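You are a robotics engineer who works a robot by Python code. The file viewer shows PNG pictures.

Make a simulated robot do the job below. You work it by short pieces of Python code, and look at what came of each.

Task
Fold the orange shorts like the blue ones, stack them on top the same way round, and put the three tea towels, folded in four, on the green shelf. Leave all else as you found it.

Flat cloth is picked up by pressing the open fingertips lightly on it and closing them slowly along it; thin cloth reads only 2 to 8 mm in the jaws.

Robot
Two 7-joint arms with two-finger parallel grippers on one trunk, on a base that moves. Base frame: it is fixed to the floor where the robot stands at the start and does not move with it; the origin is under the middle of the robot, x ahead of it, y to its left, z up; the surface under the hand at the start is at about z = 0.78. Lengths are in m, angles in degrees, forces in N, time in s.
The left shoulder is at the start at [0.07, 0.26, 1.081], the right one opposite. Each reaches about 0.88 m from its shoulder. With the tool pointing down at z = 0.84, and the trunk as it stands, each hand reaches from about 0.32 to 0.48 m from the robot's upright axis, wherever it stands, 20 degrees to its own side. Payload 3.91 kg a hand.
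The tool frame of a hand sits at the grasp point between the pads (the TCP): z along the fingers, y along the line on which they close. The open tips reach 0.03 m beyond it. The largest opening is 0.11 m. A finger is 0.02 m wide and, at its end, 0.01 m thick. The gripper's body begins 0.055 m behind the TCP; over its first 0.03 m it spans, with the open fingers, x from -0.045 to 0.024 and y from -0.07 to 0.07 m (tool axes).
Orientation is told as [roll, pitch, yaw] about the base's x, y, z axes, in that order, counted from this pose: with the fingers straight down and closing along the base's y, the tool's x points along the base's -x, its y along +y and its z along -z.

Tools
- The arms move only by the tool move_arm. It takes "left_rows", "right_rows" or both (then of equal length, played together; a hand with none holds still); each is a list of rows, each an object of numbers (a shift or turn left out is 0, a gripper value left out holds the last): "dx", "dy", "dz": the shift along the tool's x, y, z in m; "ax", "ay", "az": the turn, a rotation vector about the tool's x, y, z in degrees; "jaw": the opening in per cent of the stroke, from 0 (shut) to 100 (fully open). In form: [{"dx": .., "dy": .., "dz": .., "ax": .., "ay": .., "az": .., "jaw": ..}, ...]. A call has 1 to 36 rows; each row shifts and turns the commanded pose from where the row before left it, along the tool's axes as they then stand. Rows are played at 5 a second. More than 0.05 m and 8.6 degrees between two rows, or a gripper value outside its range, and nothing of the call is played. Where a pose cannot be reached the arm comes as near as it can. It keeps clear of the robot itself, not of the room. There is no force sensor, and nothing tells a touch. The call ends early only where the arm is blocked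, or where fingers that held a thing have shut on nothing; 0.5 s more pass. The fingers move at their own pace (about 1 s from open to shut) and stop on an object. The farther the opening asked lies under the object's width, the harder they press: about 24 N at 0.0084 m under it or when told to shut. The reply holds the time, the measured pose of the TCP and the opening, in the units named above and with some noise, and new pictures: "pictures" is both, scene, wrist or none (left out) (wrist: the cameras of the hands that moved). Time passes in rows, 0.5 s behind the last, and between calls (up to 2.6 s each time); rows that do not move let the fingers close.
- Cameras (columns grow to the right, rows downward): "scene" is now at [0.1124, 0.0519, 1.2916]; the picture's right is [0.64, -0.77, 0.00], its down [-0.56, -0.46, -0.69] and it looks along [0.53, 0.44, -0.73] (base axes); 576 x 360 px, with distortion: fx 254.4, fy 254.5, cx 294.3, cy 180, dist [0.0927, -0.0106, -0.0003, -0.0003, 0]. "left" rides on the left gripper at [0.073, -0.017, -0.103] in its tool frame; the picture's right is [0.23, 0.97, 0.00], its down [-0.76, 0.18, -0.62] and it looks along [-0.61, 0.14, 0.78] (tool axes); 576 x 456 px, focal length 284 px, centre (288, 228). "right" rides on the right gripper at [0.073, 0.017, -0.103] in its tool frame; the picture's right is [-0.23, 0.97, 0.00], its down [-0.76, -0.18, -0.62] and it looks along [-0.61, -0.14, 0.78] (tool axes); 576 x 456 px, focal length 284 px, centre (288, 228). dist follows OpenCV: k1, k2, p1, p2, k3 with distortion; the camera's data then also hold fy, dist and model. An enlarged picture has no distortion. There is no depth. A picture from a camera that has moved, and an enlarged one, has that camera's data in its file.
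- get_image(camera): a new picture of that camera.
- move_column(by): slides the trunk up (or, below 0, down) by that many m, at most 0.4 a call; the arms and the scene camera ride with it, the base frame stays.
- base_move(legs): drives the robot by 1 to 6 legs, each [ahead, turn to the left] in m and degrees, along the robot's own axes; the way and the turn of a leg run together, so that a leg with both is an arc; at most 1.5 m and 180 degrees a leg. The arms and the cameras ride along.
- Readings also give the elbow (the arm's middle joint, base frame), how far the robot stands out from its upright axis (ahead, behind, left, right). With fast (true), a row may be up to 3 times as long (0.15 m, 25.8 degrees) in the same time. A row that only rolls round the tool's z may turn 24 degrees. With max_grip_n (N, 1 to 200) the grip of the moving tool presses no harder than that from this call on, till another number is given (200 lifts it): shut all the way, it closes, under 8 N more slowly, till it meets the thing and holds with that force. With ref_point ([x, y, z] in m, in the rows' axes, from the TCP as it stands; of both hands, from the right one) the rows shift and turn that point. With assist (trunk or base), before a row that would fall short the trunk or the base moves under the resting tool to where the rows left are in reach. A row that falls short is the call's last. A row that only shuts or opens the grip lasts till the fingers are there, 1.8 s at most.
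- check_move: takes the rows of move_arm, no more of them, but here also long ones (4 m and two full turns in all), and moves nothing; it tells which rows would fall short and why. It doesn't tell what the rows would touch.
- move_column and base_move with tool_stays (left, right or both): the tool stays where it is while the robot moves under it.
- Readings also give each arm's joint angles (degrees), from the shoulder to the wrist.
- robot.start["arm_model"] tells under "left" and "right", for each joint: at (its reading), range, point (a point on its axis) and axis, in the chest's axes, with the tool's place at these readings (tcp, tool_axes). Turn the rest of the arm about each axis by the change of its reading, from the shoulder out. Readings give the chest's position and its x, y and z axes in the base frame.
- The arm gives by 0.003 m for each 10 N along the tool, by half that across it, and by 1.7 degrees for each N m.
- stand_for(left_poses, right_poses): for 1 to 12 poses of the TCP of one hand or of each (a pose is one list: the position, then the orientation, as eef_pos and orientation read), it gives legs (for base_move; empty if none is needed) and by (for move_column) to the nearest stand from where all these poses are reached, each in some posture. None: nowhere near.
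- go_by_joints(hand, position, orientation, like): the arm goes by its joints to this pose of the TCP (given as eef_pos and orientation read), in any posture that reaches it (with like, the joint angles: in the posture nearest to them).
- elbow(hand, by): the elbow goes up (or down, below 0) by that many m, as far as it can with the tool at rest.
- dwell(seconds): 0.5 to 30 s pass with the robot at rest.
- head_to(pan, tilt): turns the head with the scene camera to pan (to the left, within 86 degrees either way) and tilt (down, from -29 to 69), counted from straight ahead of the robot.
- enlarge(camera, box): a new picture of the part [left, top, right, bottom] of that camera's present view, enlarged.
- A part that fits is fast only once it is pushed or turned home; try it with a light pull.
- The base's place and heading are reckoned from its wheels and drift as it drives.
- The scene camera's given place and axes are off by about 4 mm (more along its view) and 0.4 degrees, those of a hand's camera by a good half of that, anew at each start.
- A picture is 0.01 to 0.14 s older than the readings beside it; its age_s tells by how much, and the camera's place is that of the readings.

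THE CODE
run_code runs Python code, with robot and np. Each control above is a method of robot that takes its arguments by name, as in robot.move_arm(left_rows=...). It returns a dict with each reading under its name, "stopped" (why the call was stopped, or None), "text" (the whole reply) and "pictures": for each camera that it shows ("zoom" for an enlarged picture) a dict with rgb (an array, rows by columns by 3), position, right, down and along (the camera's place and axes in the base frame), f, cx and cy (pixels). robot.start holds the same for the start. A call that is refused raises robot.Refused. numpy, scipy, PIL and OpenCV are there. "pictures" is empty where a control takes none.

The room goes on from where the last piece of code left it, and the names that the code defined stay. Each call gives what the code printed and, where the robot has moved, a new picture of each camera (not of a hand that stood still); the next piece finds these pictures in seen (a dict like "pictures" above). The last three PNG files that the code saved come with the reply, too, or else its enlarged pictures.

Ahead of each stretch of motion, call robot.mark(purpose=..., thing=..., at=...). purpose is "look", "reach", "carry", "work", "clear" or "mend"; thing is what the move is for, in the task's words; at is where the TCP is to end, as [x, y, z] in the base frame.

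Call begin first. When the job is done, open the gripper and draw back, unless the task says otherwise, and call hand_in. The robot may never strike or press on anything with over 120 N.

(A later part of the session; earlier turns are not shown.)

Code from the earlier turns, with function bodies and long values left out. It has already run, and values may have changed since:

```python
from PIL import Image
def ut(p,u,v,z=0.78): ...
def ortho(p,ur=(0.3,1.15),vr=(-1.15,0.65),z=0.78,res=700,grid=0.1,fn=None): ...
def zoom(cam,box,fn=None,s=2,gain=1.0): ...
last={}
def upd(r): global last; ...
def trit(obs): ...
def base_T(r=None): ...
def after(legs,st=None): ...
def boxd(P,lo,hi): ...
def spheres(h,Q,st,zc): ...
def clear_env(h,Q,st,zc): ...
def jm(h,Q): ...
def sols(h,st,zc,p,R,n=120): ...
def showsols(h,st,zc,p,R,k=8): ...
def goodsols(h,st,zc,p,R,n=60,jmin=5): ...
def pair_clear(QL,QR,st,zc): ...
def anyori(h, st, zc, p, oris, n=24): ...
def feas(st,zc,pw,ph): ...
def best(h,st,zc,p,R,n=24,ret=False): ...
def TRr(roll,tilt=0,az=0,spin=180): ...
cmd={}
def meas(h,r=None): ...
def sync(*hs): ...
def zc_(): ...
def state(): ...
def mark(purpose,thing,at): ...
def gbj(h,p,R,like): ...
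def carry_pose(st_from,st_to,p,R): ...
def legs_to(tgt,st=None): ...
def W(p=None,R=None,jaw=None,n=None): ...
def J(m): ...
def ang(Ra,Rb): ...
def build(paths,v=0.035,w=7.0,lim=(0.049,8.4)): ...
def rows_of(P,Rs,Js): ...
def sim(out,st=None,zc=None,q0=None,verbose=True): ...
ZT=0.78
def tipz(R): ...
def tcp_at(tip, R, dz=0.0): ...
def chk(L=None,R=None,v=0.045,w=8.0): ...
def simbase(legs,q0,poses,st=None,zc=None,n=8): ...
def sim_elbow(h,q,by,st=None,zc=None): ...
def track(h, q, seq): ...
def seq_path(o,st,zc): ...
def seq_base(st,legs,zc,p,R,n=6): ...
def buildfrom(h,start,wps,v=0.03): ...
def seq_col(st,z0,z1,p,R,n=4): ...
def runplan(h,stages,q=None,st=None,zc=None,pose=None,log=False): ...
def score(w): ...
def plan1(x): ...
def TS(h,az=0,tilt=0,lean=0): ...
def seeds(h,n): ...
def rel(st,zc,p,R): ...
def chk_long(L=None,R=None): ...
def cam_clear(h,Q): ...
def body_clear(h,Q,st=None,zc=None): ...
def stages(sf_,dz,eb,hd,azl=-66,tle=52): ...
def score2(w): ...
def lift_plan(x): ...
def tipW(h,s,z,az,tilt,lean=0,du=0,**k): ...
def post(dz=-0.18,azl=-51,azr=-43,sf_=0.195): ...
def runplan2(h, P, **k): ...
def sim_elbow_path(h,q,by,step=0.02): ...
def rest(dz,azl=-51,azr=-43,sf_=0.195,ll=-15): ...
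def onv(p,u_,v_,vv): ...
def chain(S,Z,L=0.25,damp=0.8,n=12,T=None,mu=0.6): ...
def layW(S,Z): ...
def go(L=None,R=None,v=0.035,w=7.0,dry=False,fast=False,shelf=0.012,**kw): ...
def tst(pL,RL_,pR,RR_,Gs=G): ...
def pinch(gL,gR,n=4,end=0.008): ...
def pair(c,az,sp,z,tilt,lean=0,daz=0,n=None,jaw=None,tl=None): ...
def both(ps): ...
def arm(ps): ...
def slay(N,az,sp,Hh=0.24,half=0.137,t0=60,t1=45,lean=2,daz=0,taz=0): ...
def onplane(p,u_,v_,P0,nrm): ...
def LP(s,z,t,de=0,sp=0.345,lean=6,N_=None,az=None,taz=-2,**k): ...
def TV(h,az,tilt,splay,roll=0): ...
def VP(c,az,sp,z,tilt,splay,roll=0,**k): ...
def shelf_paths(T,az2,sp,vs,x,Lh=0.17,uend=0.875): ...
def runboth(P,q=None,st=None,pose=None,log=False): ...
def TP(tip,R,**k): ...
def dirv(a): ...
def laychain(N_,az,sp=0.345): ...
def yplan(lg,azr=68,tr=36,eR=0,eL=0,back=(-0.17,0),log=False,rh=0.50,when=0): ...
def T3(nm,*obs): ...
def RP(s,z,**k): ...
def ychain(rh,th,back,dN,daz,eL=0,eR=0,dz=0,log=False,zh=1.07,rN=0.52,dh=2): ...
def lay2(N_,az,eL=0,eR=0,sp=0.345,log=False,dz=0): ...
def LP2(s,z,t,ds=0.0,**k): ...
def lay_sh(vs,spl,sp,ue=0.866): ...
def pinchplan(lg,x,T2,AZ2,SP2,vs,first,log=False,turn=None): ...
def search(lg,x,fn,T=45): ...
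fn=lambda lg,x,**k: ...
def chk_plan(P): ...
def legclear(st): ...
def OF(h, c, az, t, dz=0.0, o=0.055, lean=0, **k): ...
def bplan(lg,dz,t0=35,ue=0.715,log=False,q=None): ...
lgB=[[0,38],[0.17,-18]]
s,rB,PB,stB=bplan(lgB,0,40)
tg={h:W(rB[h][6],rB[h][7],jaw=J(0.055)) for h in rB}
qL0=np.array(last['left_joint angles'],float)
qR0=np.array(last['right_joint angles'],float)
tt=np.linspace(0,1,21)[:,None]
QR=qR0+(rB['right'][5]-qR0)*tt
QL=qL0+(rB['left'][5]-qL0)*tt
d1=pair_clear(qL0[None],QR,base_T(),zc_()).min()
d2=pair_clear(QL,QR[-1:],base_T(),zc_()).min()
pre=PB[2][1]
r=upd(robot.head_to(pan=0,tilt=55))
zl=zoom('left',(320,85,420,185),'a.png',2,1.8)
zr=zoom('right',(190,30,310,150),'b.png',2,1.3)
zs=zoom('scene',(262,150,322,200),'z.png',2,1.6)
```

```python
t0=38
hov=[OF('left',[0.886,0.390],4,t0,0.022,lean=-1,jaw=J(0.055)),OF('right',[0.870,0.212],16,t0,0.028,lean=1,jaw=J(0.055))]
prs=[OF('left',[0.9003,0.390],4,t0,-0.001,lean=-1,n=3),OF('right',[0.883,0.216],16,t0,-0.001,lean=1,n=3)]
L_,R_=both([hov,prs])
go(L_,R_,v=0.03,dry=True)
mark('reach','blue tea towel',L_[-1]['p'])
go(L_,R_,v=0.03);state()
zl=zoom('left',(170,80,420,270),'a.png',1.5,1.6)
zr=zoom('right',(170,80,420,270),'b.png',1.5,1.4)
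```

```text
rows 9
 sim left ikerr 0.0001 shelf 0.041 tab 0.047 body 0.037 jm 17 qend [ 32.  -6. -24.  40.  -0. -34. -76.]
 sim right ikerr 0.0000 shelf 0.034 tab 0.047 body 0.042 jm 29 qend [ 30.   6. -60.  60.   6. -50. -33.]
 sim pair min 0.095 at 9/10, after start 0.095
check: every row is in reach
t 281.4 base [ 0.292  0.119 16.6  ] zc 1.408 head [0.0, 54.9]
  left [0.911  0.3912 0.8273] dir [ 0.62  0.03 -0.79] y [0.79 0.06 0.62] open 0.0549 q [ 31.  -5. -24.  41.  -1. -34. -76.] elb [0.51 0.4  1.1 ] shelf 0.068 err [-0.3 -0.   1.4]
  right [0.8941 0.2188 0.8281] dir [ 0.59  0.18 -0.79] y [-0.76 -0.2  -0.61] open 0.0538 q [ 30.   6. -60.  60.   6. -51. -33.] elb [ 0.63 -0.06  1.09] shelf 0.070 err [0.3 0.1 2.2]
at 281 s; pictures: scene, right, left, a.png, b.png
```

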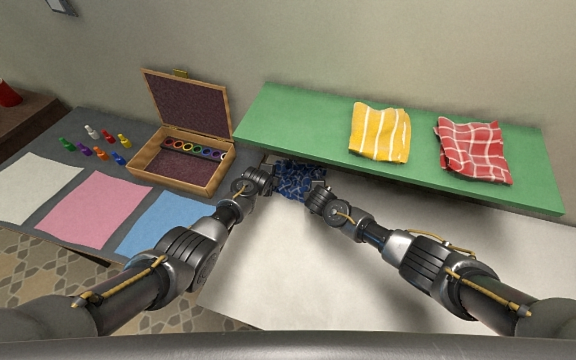

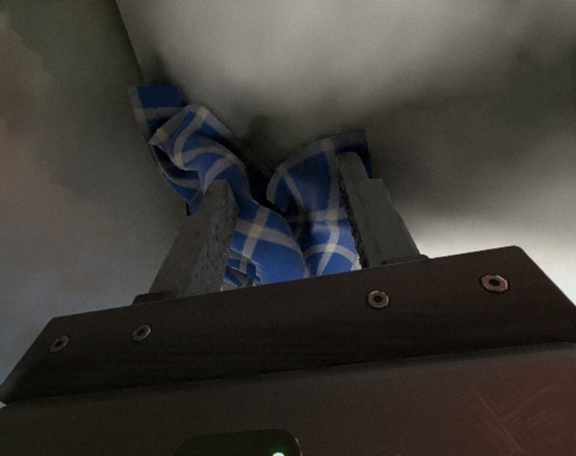

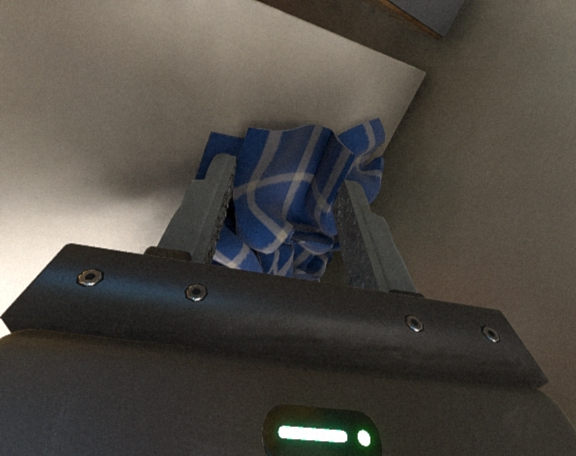

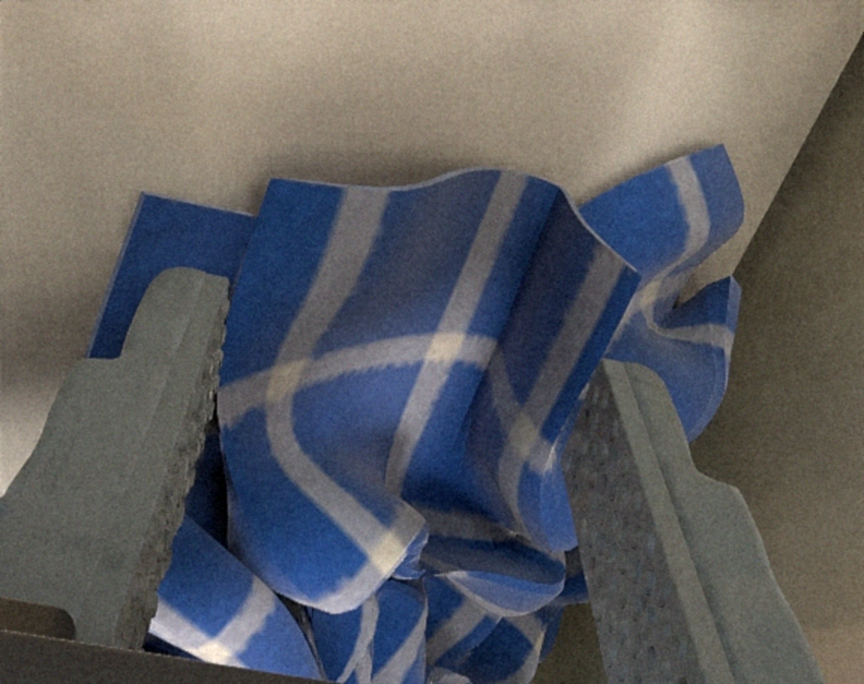

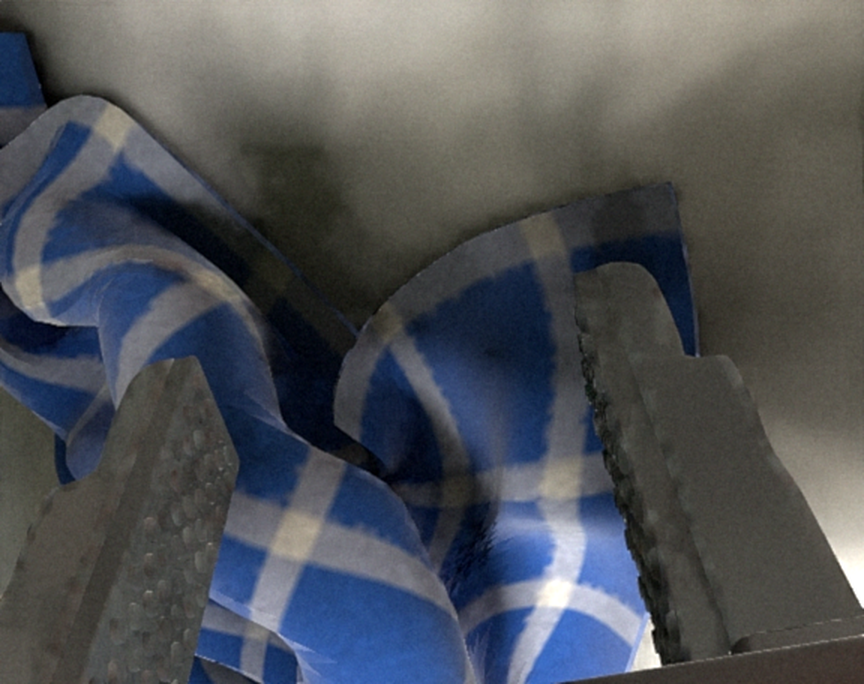

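```python
d1=[OF('left',[0.82,0.389],4,34,-0.0015,lean=-1),OF('right',[0.815,0.185],14,34,-0.001,lean=1)]
d2=[OF('left',[0.712,0.385],6,26,-0.0012,lean=-1),OF('right',[0.735,0.130],10,26,-0.0008,lean=1)]
L_,R_=both([d1,d2])
go(L_,R_,v=0.016,dry=True)
mark('work','blue tea towel',L_[-1]['p'])
go(L_,R_,v=0.016);state()
zs=zoom('scene',(230,150,380,260),'z.png',2,1.2)
```

```text
rows 12
 sim left ikerr 0.0003 shelf 0.069 tab 0.048 body 0.037 jm 17 qend [  5.   4. -24.  85.  -0. -63. -75.]
 sim right ikerr 0.0003 shelf 0.072 tab 0.047 body 0.047 jm 29 qend [ 14.  18. -58.  91.   8. -71. -31.]
 sim pair min 0.095 at 0/13, after start 0.112
check: every row is in reach
t 284.2 base [ 0.292  0.119 16.6  ] zc 1.408 head [0.0, 54.9]
  left [0.7331 0.3869 0.8241] dir [ 0.44  0.03 -0.9 ] y [0.89 0.1  0.44] open 0.0547 q [  5.   4. -24.  85.  -1. -63. -74.] elb [0.34 0.42 1.03] shelf 0.144 err [ 0.7 -0.7  1.7]
  right [0.7566 0.1345 0.8248] dir [ 0.43  0.09 -0.9 ] y [-0.88 -0.14 -0.44] open 0.0538 q [ 14.  17. -59.  91.   8. -71. -31.] elb [ 0.56 -0.17  1.05] shelf 0.122 err [1.3 1.4 2. ]
at 284 s; pictures: scene, right, left, z.png
```

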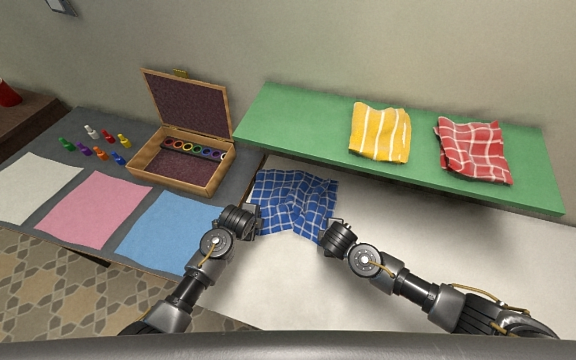

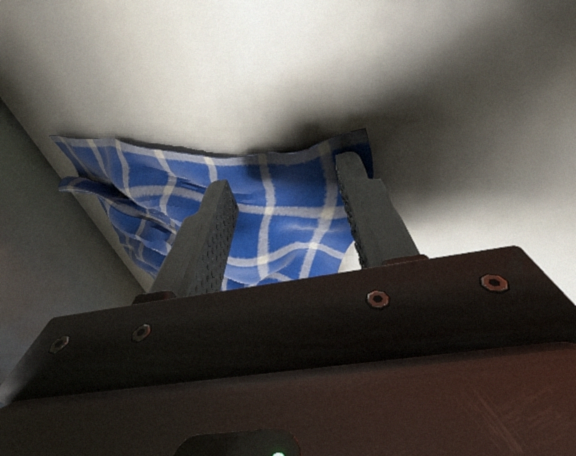

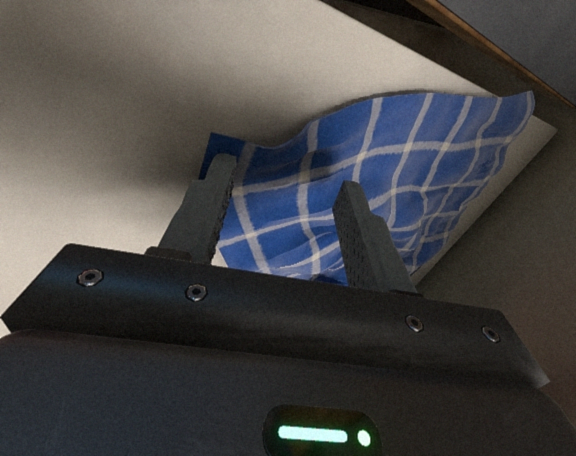

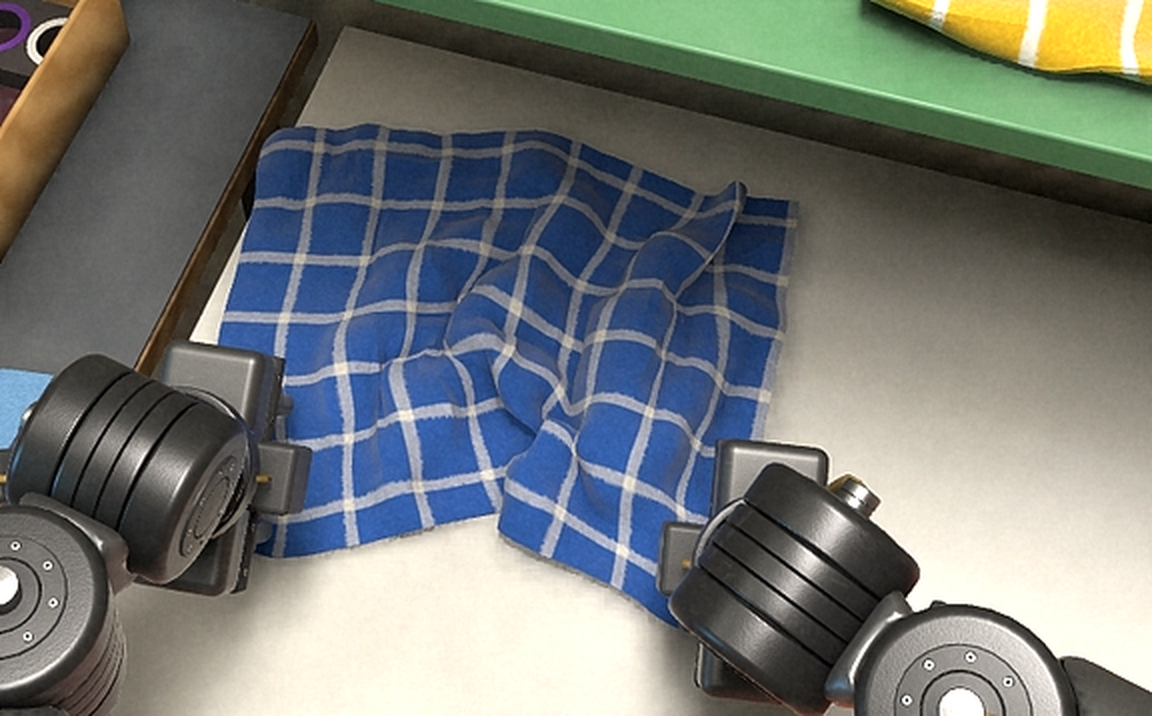

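```python
zl=zoom('left',(180,100,380,290),'a.png',1.5,1.5)
zr=zoom('right',(220,100,420,290),'b.png',1.5,1.3)
a=ortho(seen['left'],(0.66,0.82),(0.28,0.46),z=0.783,res=4000,grid=0.02);b=ortho(seen['right'],(0.68,0.84),(0.06,0.24),z=0.784,res=4000,grid=0.02)
im=Image.new('RGB',(1450,640));im.paste(a,(0,0));im.paste(b,(730,0));im=im.point(lambda v_:min(255,int(v_*1.4)));im.save('o.png')
```

```text
at 284 s; pictures: a.png, b.png, o.png
```

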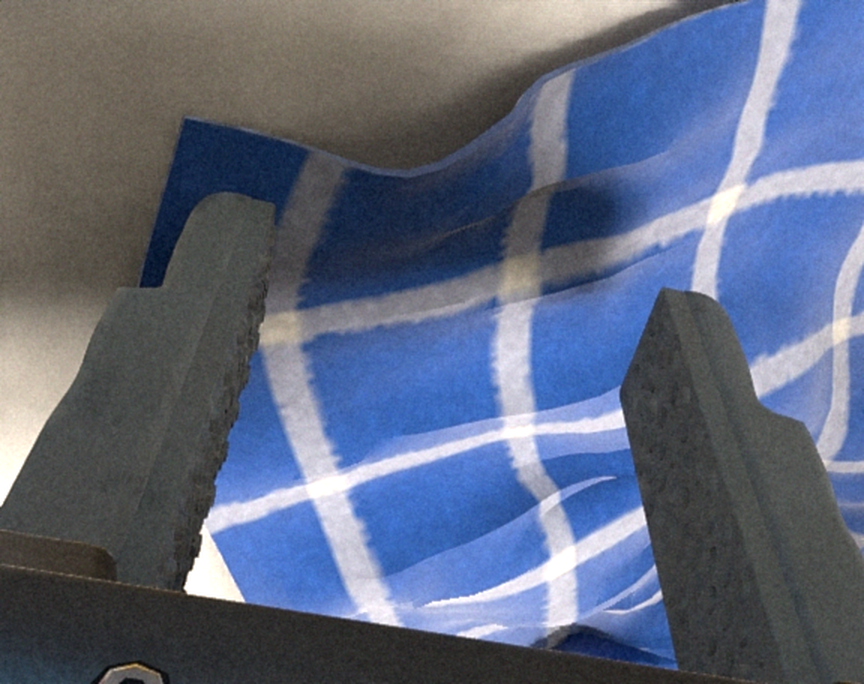

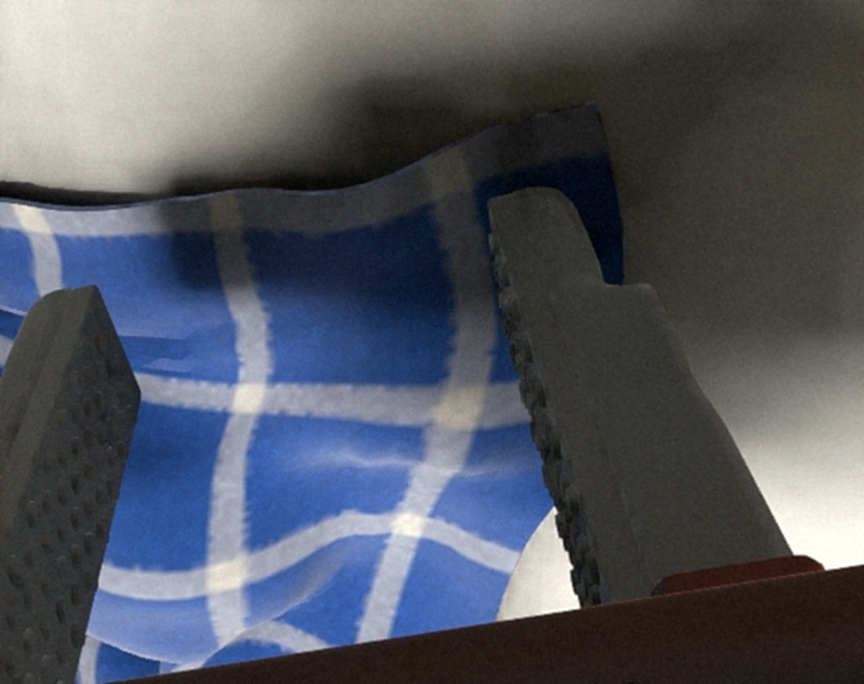

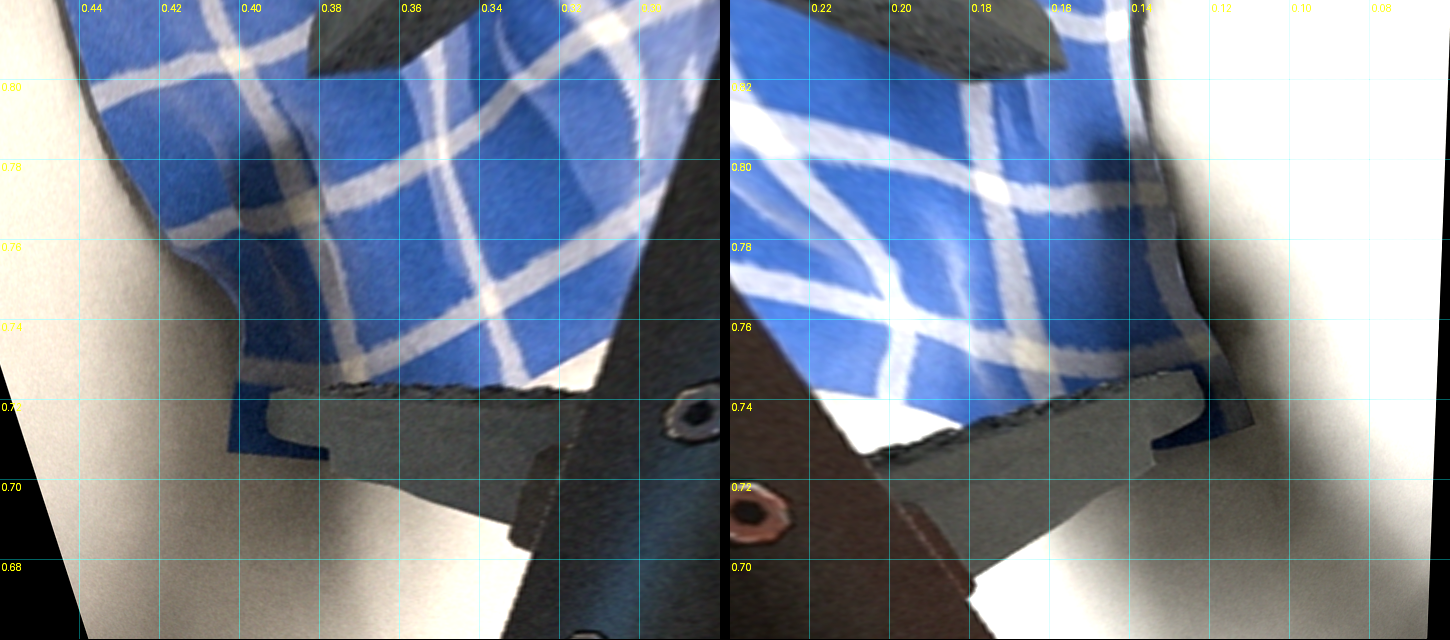

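```python
def EP(h,E,az,z,s=0.0175,lean=0,t=0,**k):
    R=TS(h,az,t,lean);c=np.array(E)+dirv(az)*s;return TP([c[0],c[1],ZT+z+0.01*abs(R[2,0])],R,**k)
u1=[OF('left',[0.710,0.385],6,24,0.008,lean=-1,n=1),OF('right',[0.733,0.130],10,24,0.008,lean=1,n=1)]
u2=[EP('left',[0.705,0.383],14,0.022,lean=-3,t=3),EP('right',[0.728,0.133],8,0.022,lean=3,t=3)]
L_,R_=both([u1,u2])
mark('reach','blue tea towel',L_[-1]['p']-[0,0,0.022])
go(L_,R_,dry=True)
go(L_,R_);state()
pl_=robot.get_image(camera='left')['pictures']['left'];pr_=robot.get_image(camera='right')['pictures']['right']
a=ortho(pl_,(0.66,0.82),(0.28,0.46),z=0.783,res=4000,grid=0.02);b=ortho(pr_,(0.68,0.84),(0.06,0.24),z=0.784,res=4000,grid=0.02)
im=Image.new('RGB',(1450,640));im.paste(a,(0,0));im.paste(b,(730,0));im=im.point(lambda v_:min(255,int(v_*1.4)));im.save('o.png')
```

```text
rows 5
 sim left ikerr 0.0000 shelf 0.077 tab 0.060 body 0.048 jm 18 qend [ 12.  -5. -12.  79.  -7. -88. -73.]
 sim right ikerr 0.0001 shelf 0.056 tab 0.061 body 0.044 jm 20 qend [  6.  -3. -16.  87. -20. -89. -46.]
 sim pair min 0.163 at 1/6, after start 0.165
check: every row is in reach
t 285.7 base [ 0.292  0.119 16.6  ] zc 1.408 head [0.0, 54.9]
  left [0.7206 0.3881 0.8322] dir [ 0.06 -0.04 -1.  ] y [0.97 0.24 0.05] open 0.0553 q [ 12.  -5. -11.  79.  -8. -88. -73.] elb [0.4  0.38 1.04] shelf 0.079 err [ 0.5 -0.2 -0.2]
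  right [0.7449 0.1341 0.8319] dir [ 0.04  0.06 -1.  ] y [-0.99 -0.14 -0.05] open 0.0545 q [  6.  -3. -16.  87. -18. -89. -47.] elb [ 0.49 -0.06  1.03] shelf 0.057 err [ 0.9  0.5 -0.5]
at 286 s; pictures: scene, right, left, o.png
```

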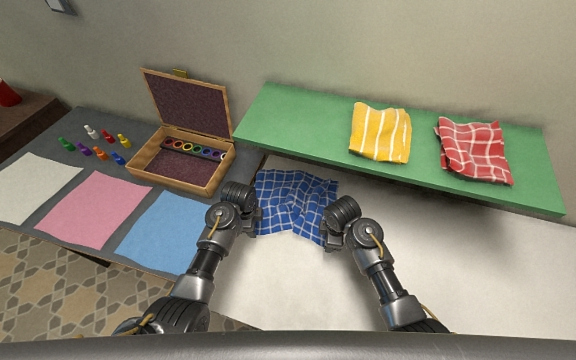

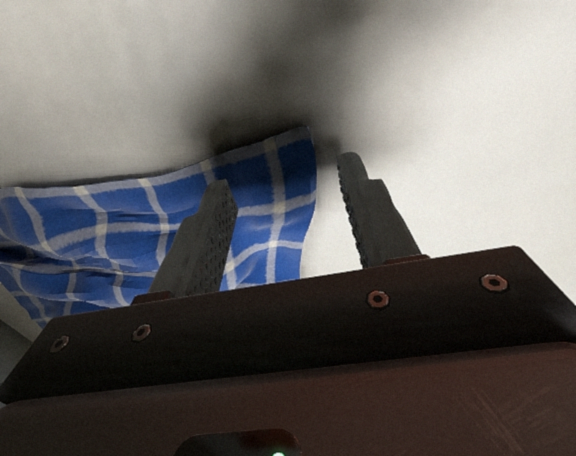

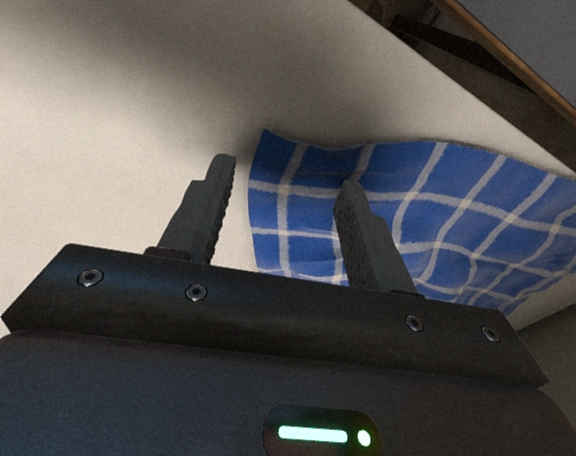

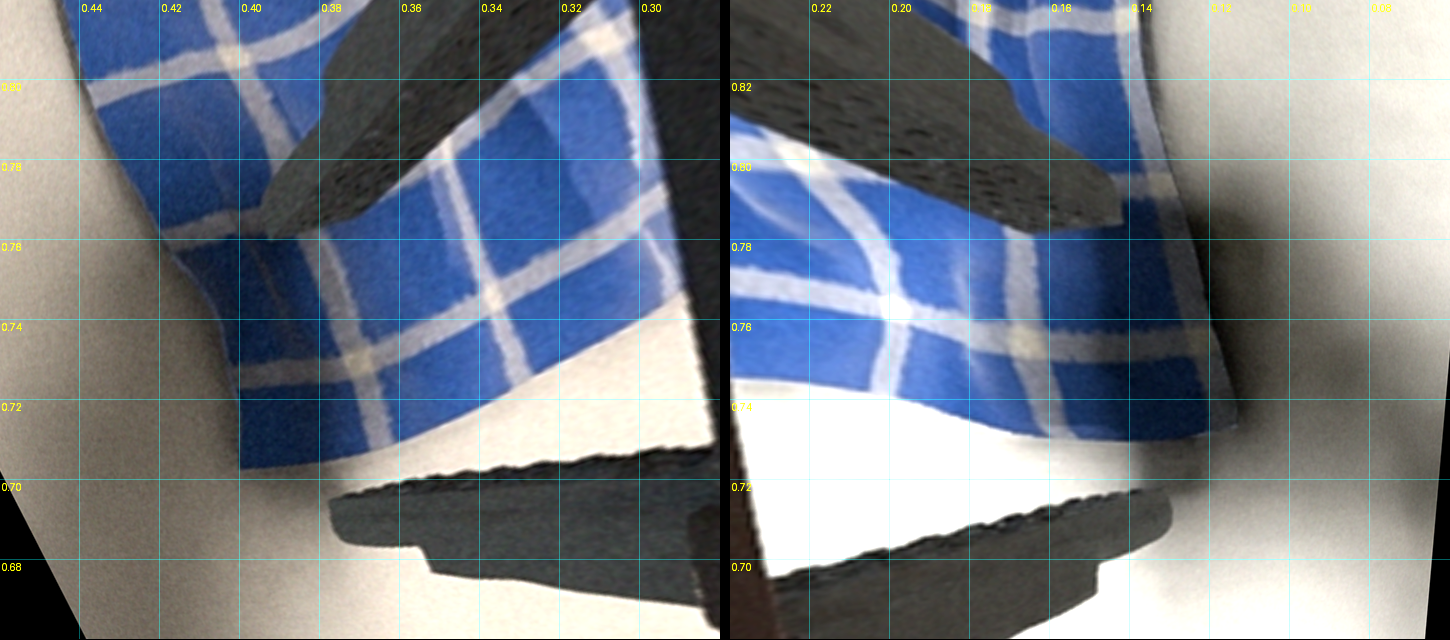

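```python
EL=[0.7045,0.380];ER=[0.7295,0.136]
g0=[EP('left',EL,12,-0.0007,0.0195,lean=-3,n=3),EP('right',ER,6,-0.0003,0.0195,lean=3,n=3)]
L_,R_=both([g0]);go(L_,R_);state()
mark('work','blue tea towel',L_[-1]['p'])
g1=[EP('left',EL,12,-0.0007,0.031,lean=-3,n=8,jaw=J(0.014)),EP('right',ER,6,-0.0003,0.031,lean=3,n=8,jaw=J(0.014))]
L_,R_=both([g1,[W(jaw=0,n=1)]*2]);go(L_,R_);state()
zl=zoom('left',(190,90,390,270),'a.png',1.5,1.5)
zr=zoom('right',(180,90,380,270),'b.png',1.5,1.4)
```

```text
t 286.8 base [ 0.292  0.119 16.6  ] zc 1.408 head [0.0, 54.9]
  left [0.7239 0.3854 0.8111] dir [ 0.01 -0.05 -1.  ] y [ 0.98  0.21 -0.  ] open 0.0555 q [ 14.  -5. -10.  71.  -9. -86. -74.] elb [0.42 0.38 1.05] shelf 0.082 err [ 0.7 -0.2  1.3]
  right [0.75   0.1363 0.8119] dir [-0.    0.05 -1.  ] y [-0.99 -0.11 -0.  ] open 0.0543 q [  8.  -4. -15.  80. -18. -87. -47.] elb [ 0.51 -0.06  1.04] shelf 0.062 err [ 1.  -0.2  1.7]
t 294.2 base [ 0.292  0.119 16.6  ] zc 1.408 head [0.0, 54.9]
  left [0.7351 0.3871 0.811 ] dir [ 0.01 -0.05 -1.  ] y [0.98 0.2  0.  ] open 0.0036 q [ 16.  -5. -11.  68.  -9. -85. -74.] elb [0.43 0.38 1.06] shelf 0.075 err [ 0.6 -0.9  1.2]
  right [0.7611 0.1381 0.812 ] dir [-0.    0.05 -1.  ] y [-0.99 -0.1  -0.  ] open 0.0036 q [ 10.  -4. -14.  78. -18. -87. -47.] elb [ 0.52 -0.05  1.04] shelf 0.057 err [0.6 0.4 1.8]
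at 294 s; pictures: scene, right, left, a.png, b.png
```

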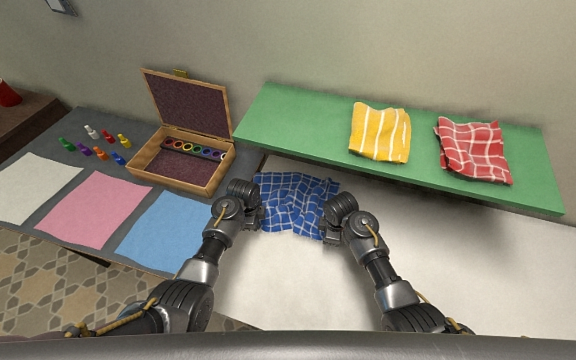

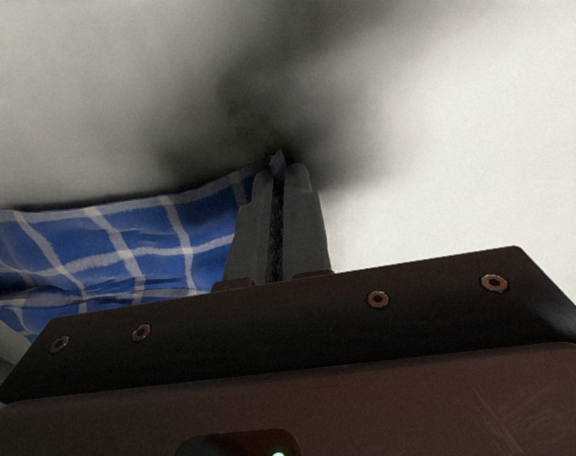

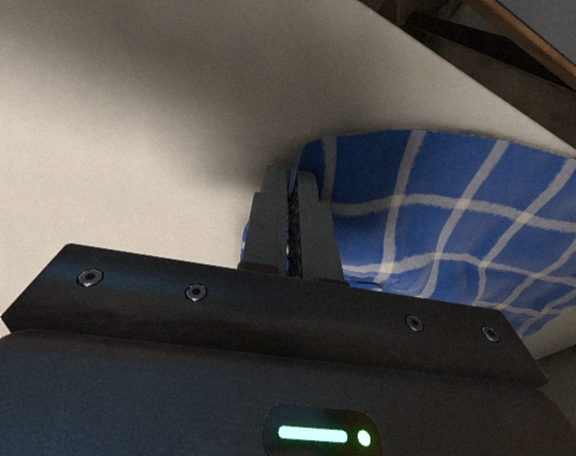

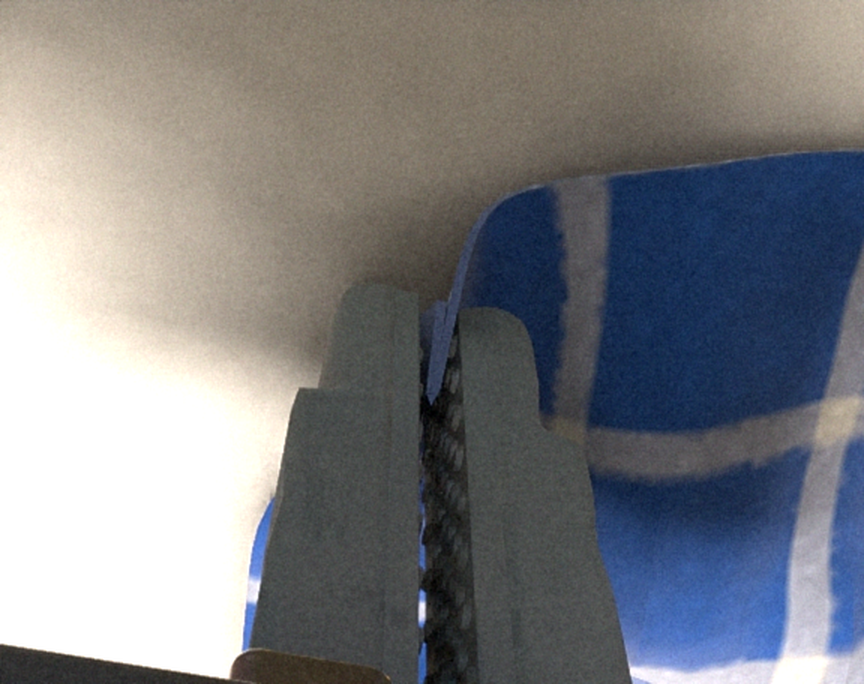

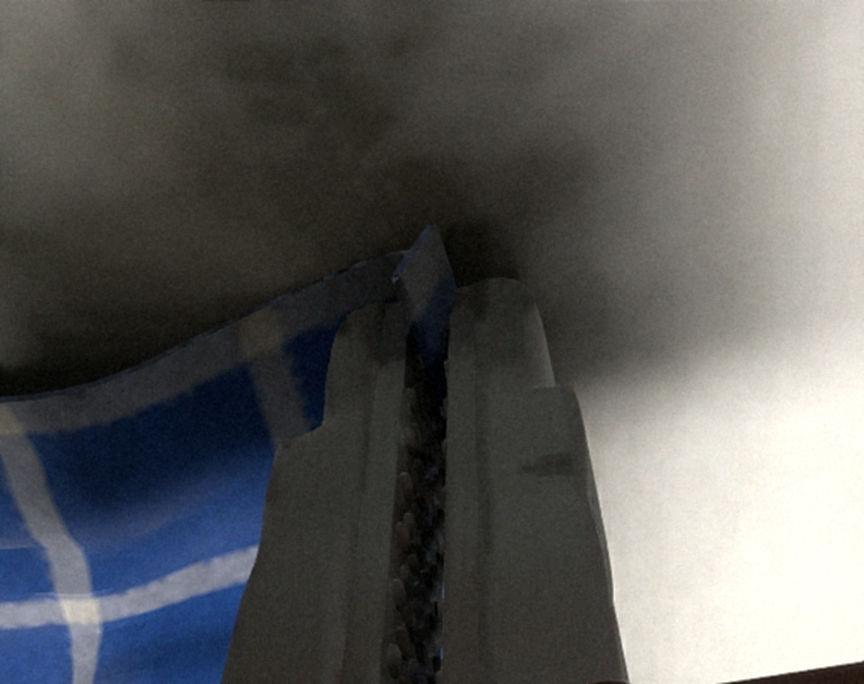

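```python
def bchain(rl,zl_,tl_,back,dN,daz,zh=1.05,log=False,rN=0.517,sp=0.335):
    st=base_T()
    l0=[TP(cmd[h]['p']+cmd[h]['R'][:,2]*0.03+[-0.004,0,0.025],TS(h,12 if h=='left' else 8,10,-3 if h=='left' else 3)) for h in('left','right')]
    low=pair(st[:2]+rl*dirv(st[2]),st[2]-2,0.30,zl_,tl_,5)
    sb=after(back,st);N_=sb[:2]+rN*dirv(sb[2]+dN);az=sb[2]+daz
    k=dict(N_=N_,az=az,sp=sp)
    up_=[LP(-0.02,zh-ZT,50,0.02,**k)]
    dn=[LP(-0.035,0.245,51,**k),LP(0.03,0.193,48,**k),LP(0.11,0.135,46,**k),LP(0.175,0.08,45,**k)]
    bk=[LP(0.122,0.08,42,**k),LP(0.06,0.055,40,**k),LP(0.012,0.018,44,**k)]
    P=[arm([l0,low]),('ride',back),arm(up_),arm(dn),arm(bk)]
    r=runboth(P,log=log);return min(score2(r['left'][0]),score2(r['right'][0])),r,P,N_,az
out=[]
for rl,zl_,tl_ in((0.47,0.90,32),(0.48,0.96,40),(0.49,1.0,44)):
  for back in([[-0.21,0]],[[-0.22,3]],[[-0.21,-3]]):
    for dN,daz in((-6,5),(-8,4),(-4,3)):
        s,r,P,N_,az=bchain(rl,zl_,tl_,back,dN,daz)
        out.append((round(s,1),rl,zl_,tl_,back,dN,daz,N_.round(2),r['left'][0].round(3),r['right'][0].round(3)))
out.sort(key=lambda o:-o[0])
for o in out[:14]: print(o)
bchain(*out[0][1:7],log=True);
```

```text
(np.float64(17.4), 0.47, 0.9, 32, [[-0.21, 0]], -6, 5, array([0.6 , 0.15]), array([ 0.   ,  0.082,  0.035, 12.583,  0.033]), array([ 0.003,  0.062,  0.044, 13.108,  0.033]))
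(np.float64(17.2), 0.47, 0.9, 32, [[-0.22, 3]], -6, 5, array([0.59, 0.17]), array([ 0.   ,  0.082,  0.035, 12.575,  0.033]), array([ 0.003,  0.062,  0.044, 13.048,  0.033]))
(np.float64(17.1), 0.47, 0.9, 32, [[-0.21, -3]], -6, 5, array([0.6 , 0.13]), array([ 0.   ,  0.082,  0.035, 12.663,  0.033]), array([ 0.003,  0.062,  0.044, 13.165,  0.033]))
(np.float64(14.7), 0.47, 0.9, 32, [[-0.21, 0]], -8, 4, array([0.6 , 0.14]), array([ 0.   ,  0.082,  0.035, 13.818,  0.033]), array([ 0.003,  0.062,  0.044, 12.154,  0.033]))
(np.float64(14.7), 0.47, 0.9, 32, [[-0.22, 3]], -8, 4, array([0.59, 0.15]), array([ 0.   ,  0.082,  0.035, 13.815,  0.033]), array([ 0.003,  0.062,  0.044, 12.098,  0.033]))
(np.float64(14.6), 0.47, 0.9, 32, [[-0.21, -3]], -8, 4, array([0.6 , 0.11]), array([ 0.   ,  0.082,  0.035, 13.901,  0.033]), array([ 0.003,  0.062,  0.044, 12.217,  0.033]))
(np.float64(12.8), 0.48, 0.96, 40, [[-0.21, 0]], -6, 5, array([0.6 , 0.15]), array([ 0.   ,  0.082,  0.036, 12.596,  0.033]), array([ 0.003,  0.032,  0.037, 13.063,  0.033]))
(np.float64(12.8), 0.48, 0.96, 40, [[-0.21, 0]], -8, 4, array([0.6 , 0.14]), array([ 0.   ,  0.082,  0.036, 13.836,  0.033]), array([ 0.003,  0.032,  0.037, 12.055,  0.033]))
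(np.float64(12.8), 0.48, 0.96, 40, [[-0.22, 3]], -6, 5, array([0.59, 0.17]), array([ 0.   ,  0.082,  0.036, 12.588,  0.033]), array([ 0.003,  0.032,  0.037, 13.   ,  0.033]))
(np.float64(12.8), 0.48, 0.96, 40, [[-0.22, 3]], -8, 4, array([0.59, 0.15]), array([ 0.   ,  0.082,  0.036, 13.832,  0.033]), array([ 0.003,  0.032,  0.037, 11.997,  0.033]))
(np.float64(12.8), 0.48, 0.96, 40, [[-0.21, -3]], -6, 5, array([0.6 , 0.13]), array([ 0.   ,  0.082,  0.036, 12.677,  0.033]), array([ 0.003,  0.032,  0.037, 13.116,  0.033]))
(np.float64(12.8), 0.48, 0.96, 40, [[-0.21, -3]], -8, 4, array([0.6 , 0.11]), array([ 0.   ,  0.082,  0.036, 13.92 ,  0.033]), array([ 0.003,  0.032,  0.037, 12.11 ,  0.033]))
(np.float64(9.8), 0.49, 1.0, 44, [[-0.21, 0]], -6, 5, array([0.6 , 0.15]), array([ 0.   ,  0.083,  0.032, 12.573,  0.033]), array([ 0.003,  0.025,  0.033, 13.071,  0.033]))
(np.float64(9.8), 0.49, 1.0, 44, [[-0.21, 0]], -8, 4, array([0.6 , 0.14]), array([ 0.   ,  0.083,  0.031, 13.784,  0.033]), array([ 0.002,  0.025,  0.033, 12.058,  0.033]))
    left arm [ 0.29  0.12 16.6 ] 1.41 [ 0.     0.082  0.048 18.724  0.082] [ -0.  12. -30. 111.   6. -75. -63.] elb [0.29 0.46 1.03]
    left ride [ 0.09  0.06 16.6 ] 1.41 [ 0.     0.156  0.051 32.506  0.156] [ -0.  12. -30. 111.   6. -75. -63.] elb [0.09 0.4  1.03]
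    left arm [ 0.09  0.06 16.6 ] 1.41 [ 0.     0.307  0.035 12.583  0.186] [  72.   29. -124.  131.   24.  -96.   13.] elb [0.35 0.57 1.28]
    left arm [ 0.09  0.06 16.6 ] 1.41 [ 0.     0.171  0.039 15.814  0.093] [ 40.  17. -73.  67.  -1. -47.  -9.] elb [0.3  0.48 1.13]
    left arm [ 0.09  0.06 16.6 ] 1.41 [ 0.     0.187  0.052 42.213  0.033] [ 32.  22. -96.  83.  27. -57. -12.] elb [0.23 0.49 1.1 ]
    right arm [ 0.29  0.12 16.6 ] 1.41 [ 0.     0.062  0.044 21.734  0.082] [  8.  24. -45. 113.  -3. -77. -33.] elb [ 0.54 -0.22  1.06]
    right ride [ 0.09  0.06 16.6 ] 1.41 [ 0.     0.093  0.044 31.221  0.156] [  8.  24. -45. 113.  -3. -77. -33.] elb [ 0.34 -0.28  1.06]
    right arm [ 0.09  0.06 16.6 ] 1.41 [ 0.003  0.202  0.044 13.108  0.186] [  8.  30. -30. 131. -12. -76. -34.] elb [ 0.35 -0.32  1.08]
    right arm [ 0.09  0.06 16.6 ] 1.41 [ 0.     0.087  0.051 14.101  0.093] [ 28.  14. -34.  63.  -9. -37. -46.] elb [ 0.44 -0.19  1.09]
    right arm [ 0.09  0.06 16.6 ] 1.41 [ 0.     0.107  0.053 39.237  0.033] [  6.  23. -38.  84.   4. -37. -48.] elb [ 0.33 -0.28  1.06]
at 294 s; pictures: none, as the robot has not moved
```

```python
back=[[-0.215,2]]
s,r,P,N,AZ1=bchain(0.47,0.90,32,back,-6,5);print(s,N,AZ1)
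Lw,Rw=P[0][1]['left'],P[0][1]['right'];Lw[0]['n']=2
mark('carry','blue tea towel',P[2][1]['left'][0]['p'])
go(Lw,Rw,v=0.03,w=6);state()
r=upd(robot.base_move(legs=back));sync();state()
sb=base_T();N=sb[:2]+0.517*dirv(sb[2]-6);AZ1=sb[2]+5
up_=LP(-0.015,0.27,50,0.02,sp=0.33)
mark('work','blue tea towel',up_[0]['p'])
go([up_[0]],[up_[1]],v=0.025,w=6,dry=True)
go([up_[0]],[up_[1]],v=0.025,w=6);state()
zs=zoom('scene',(190,130,420,290),'z.png',2,1.2)
```

```text
17.563455298968606 [0.59154897 0.16678006] 23.6
t 296.6 base [ 0.292  0.119 16.6  ] zc 1.408 head [0.0, 54.9]
  left [0.6903 0.3962 0.9251] dir [ 0.53  0.06 -0.85] y [0.81 0.26 0.53] open 0.0032 q [ -1.  11. -28. 112.   7. -75. -67.] elb [0.29 0.45 1.03] shelf 0.122 err [ 1.3  0.  -0.2]
  right [0.7667 0.102  0.9238] dir [ 0.49  0.2  -0.85] y [-0.83 -0.17 -0.53] open 0.0032 q [  9.  24. -47. 112.  -3. -77. -32.] elb [ 0.55 -0.22  1.06] shelf 0.068 err [ 0.9  0.5 -1.5]
t 299.0 base [ 0.09   0.049 18.5  ] zc 1.408 head [0.0, 54.9]
  left [0.4749 0.342  0.9246] dir [ 0.53  0.08 -0.85] y [0.8  0.29 0.53] open 0.0032 q [ -1.  11. -28. 112.   7. -75. -67.] elb [0.07 0.38 1.03] shelf 0.320 err [0. 0. 0.]
  right [0.5619 0.0503 0.9236] dir [ 0.48  0.22 -0.85] y [-0.83 -0.2  -0.52] open 0.0032 q [  9.  24. -47. 112.  -3. -77. -32.] elb [ 0.36 -0.28  1.06] shelf 0.239 err [0. 0. 0.]
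rows 7
 sim left ikerr 0.0002 shelf 0.318 tab 0.155 body 0.035 jm 14 qend [  72.   28. -125.  130.   28.  -95.   10.]
 sim right ikerr 0.0014 shelf 0.197 tab 0.154 body 0.043 jm 14 qend [  4.  21. -19. 130. -23. -76. -37.]
 sim pair min 0.228 at 0/8, after start 0.240
check: every row is in reach
t 301.7 base [ 0.09   0.049 18.5  ] zc 1.408 head [0.0, 54.9]
  left [0.4839 0.3183 1.0695] dir [ 0.74  0.22 -0.64] y [0.57 0.31 0.76] open 0.0032 q [  69.   30. -119.  130.   22.  -95.   10.] elb [0.32 0.57 1.27] shelf 0.327 err [-0.7  0.1  0.3]
  right [0.6167 0.0121 1.0703] dir [ 0.69  0.34 -0.64] y [-0.63 -0.16 -0.76] open 0.0032 q [  1.  10.  -6. 130. -37. -77. -39.] elb [ 0.3  -0.22  1.04] shelf 0.197 err [-1.   0.2  1.1]
at 302 s; pictures: scene, right, left, z.png
```

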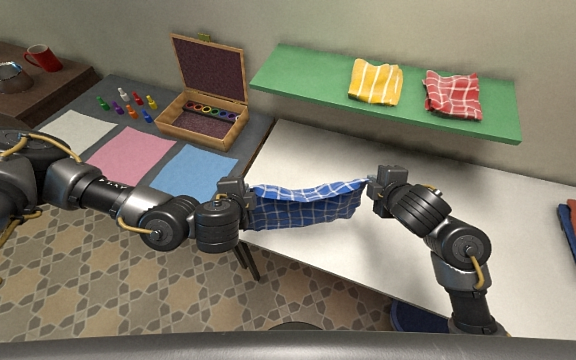

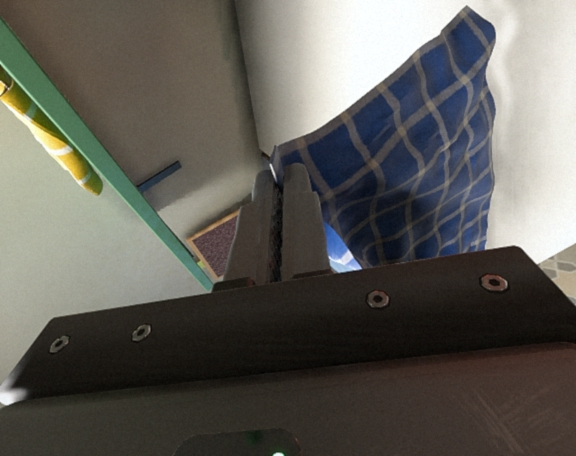

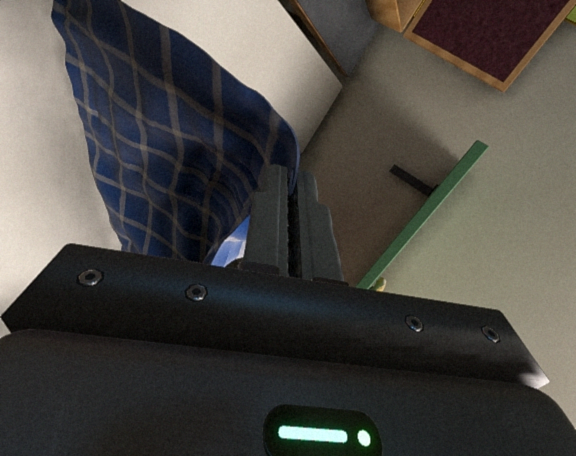

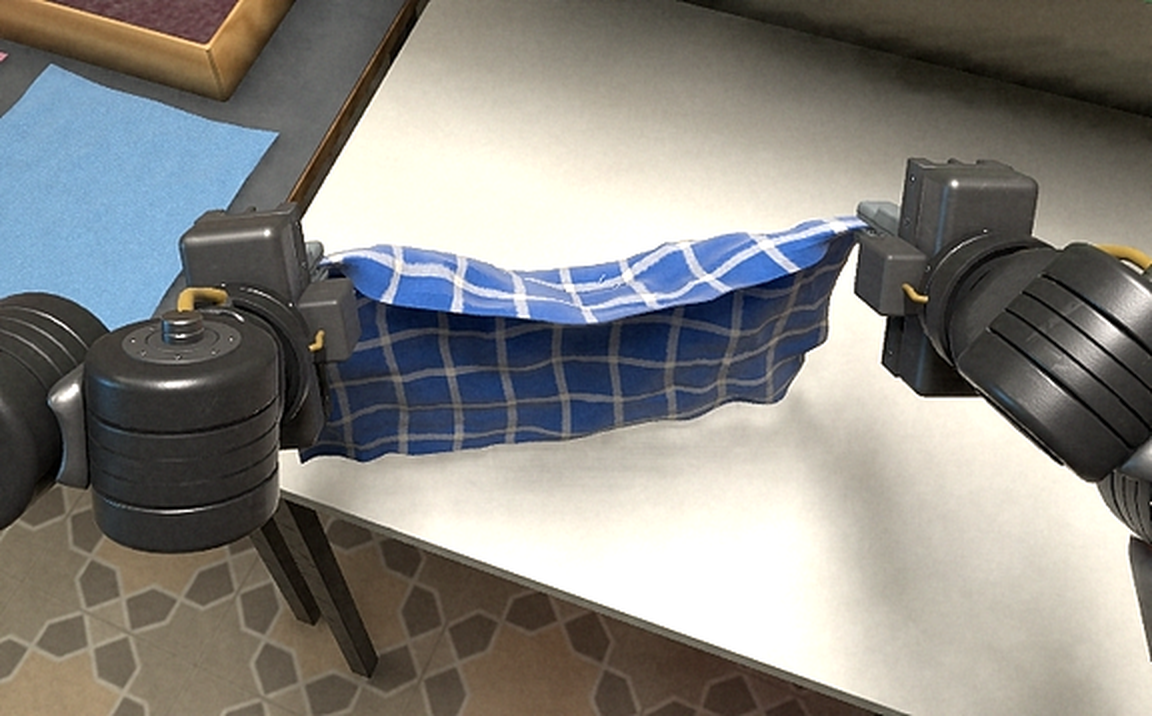

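```python
print(trit([(zs,803/2,353/2),(seen['right'],467,6)]),trit([(zs,783/2,400/2),(seen['right'],494,32)]))
SP1=0.342
dn=[LP(-0.022,0.245,50,0.012,sp=SP1,n=3),LP(0.035,0.196,48,0.004,sp=SP1),LP(0.11,0.138,46,sp=SP1),LP(0.178,0.082,45,sp=SP1)]
L_,R_=both(dn)
go(L_,R_,v=0.025,w=5,dry=True)
mark('work','blue tea towel',L_[-1]['p'])
go(L_,R_,v=0.025,w=5);state()
zs=zoom('scene',(190,110,420,270),'z.png',2)
ortho(zs,(0.46,0.85),(-0.10,0.44),z=0.784,res=1800,grid=0.05,fn='o.png')
```

```text
(array([0.6696, 0.0224, 0.826 ]), [[np.float64(1.2), np.float64(6.1)], [np.float64(-13.3), np.float64(5.2)]]) (array([0.6358, 0.0313, 0.8206]), [[np.float64(0.3), np.float64(1.5)], [np.float64(-3.5), np.float64(1.3)]])
rows 15
 sim left ikerr 0.0002 shelf 0.178 tab 0.095 body 0.035 jm 13 qend [ 41.  17. -73.  67.  -2. -47.  -8.]
 sim right ikerr 0.0003 shelf 0.084 tab 0.095 body 0.052 jm 14 qend [ 24.   6. -15.  62.  -8. -39. -67.]
 sim pair min 0.255 at 0/16, after start 0.268
check: every row is in reach
t 308.3 base [ 0.09   0.049 18.5  ] zc 1.408 head [0.0, 54.9]
  left [0.6686 0.3829 0.8825] dir [ 0.69  0.19 -0.7 ] y [0.63 0.33 0.71] open 0.0032 q [ 41.  17. -74.  67.  -2. -46.  -8.] elb [0.28 0.48 1.14] shelf 0.178 err [-0.2 -0.3 -0.6]
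  right [0.8075 0.0655 0.8843] dir [ 0.63  0.33 -0.7 ] y [-0.68 -0.19 -0.71] open 0.0032 q [ 25.   8. -18.  62.  -8. -38. -62.] elb [ 0.43 -0.16  1.08] shelf 0.098 err [0.8 0.  1.2]
at 308 s; pictures: scene, right, left, z.png, o.png
```

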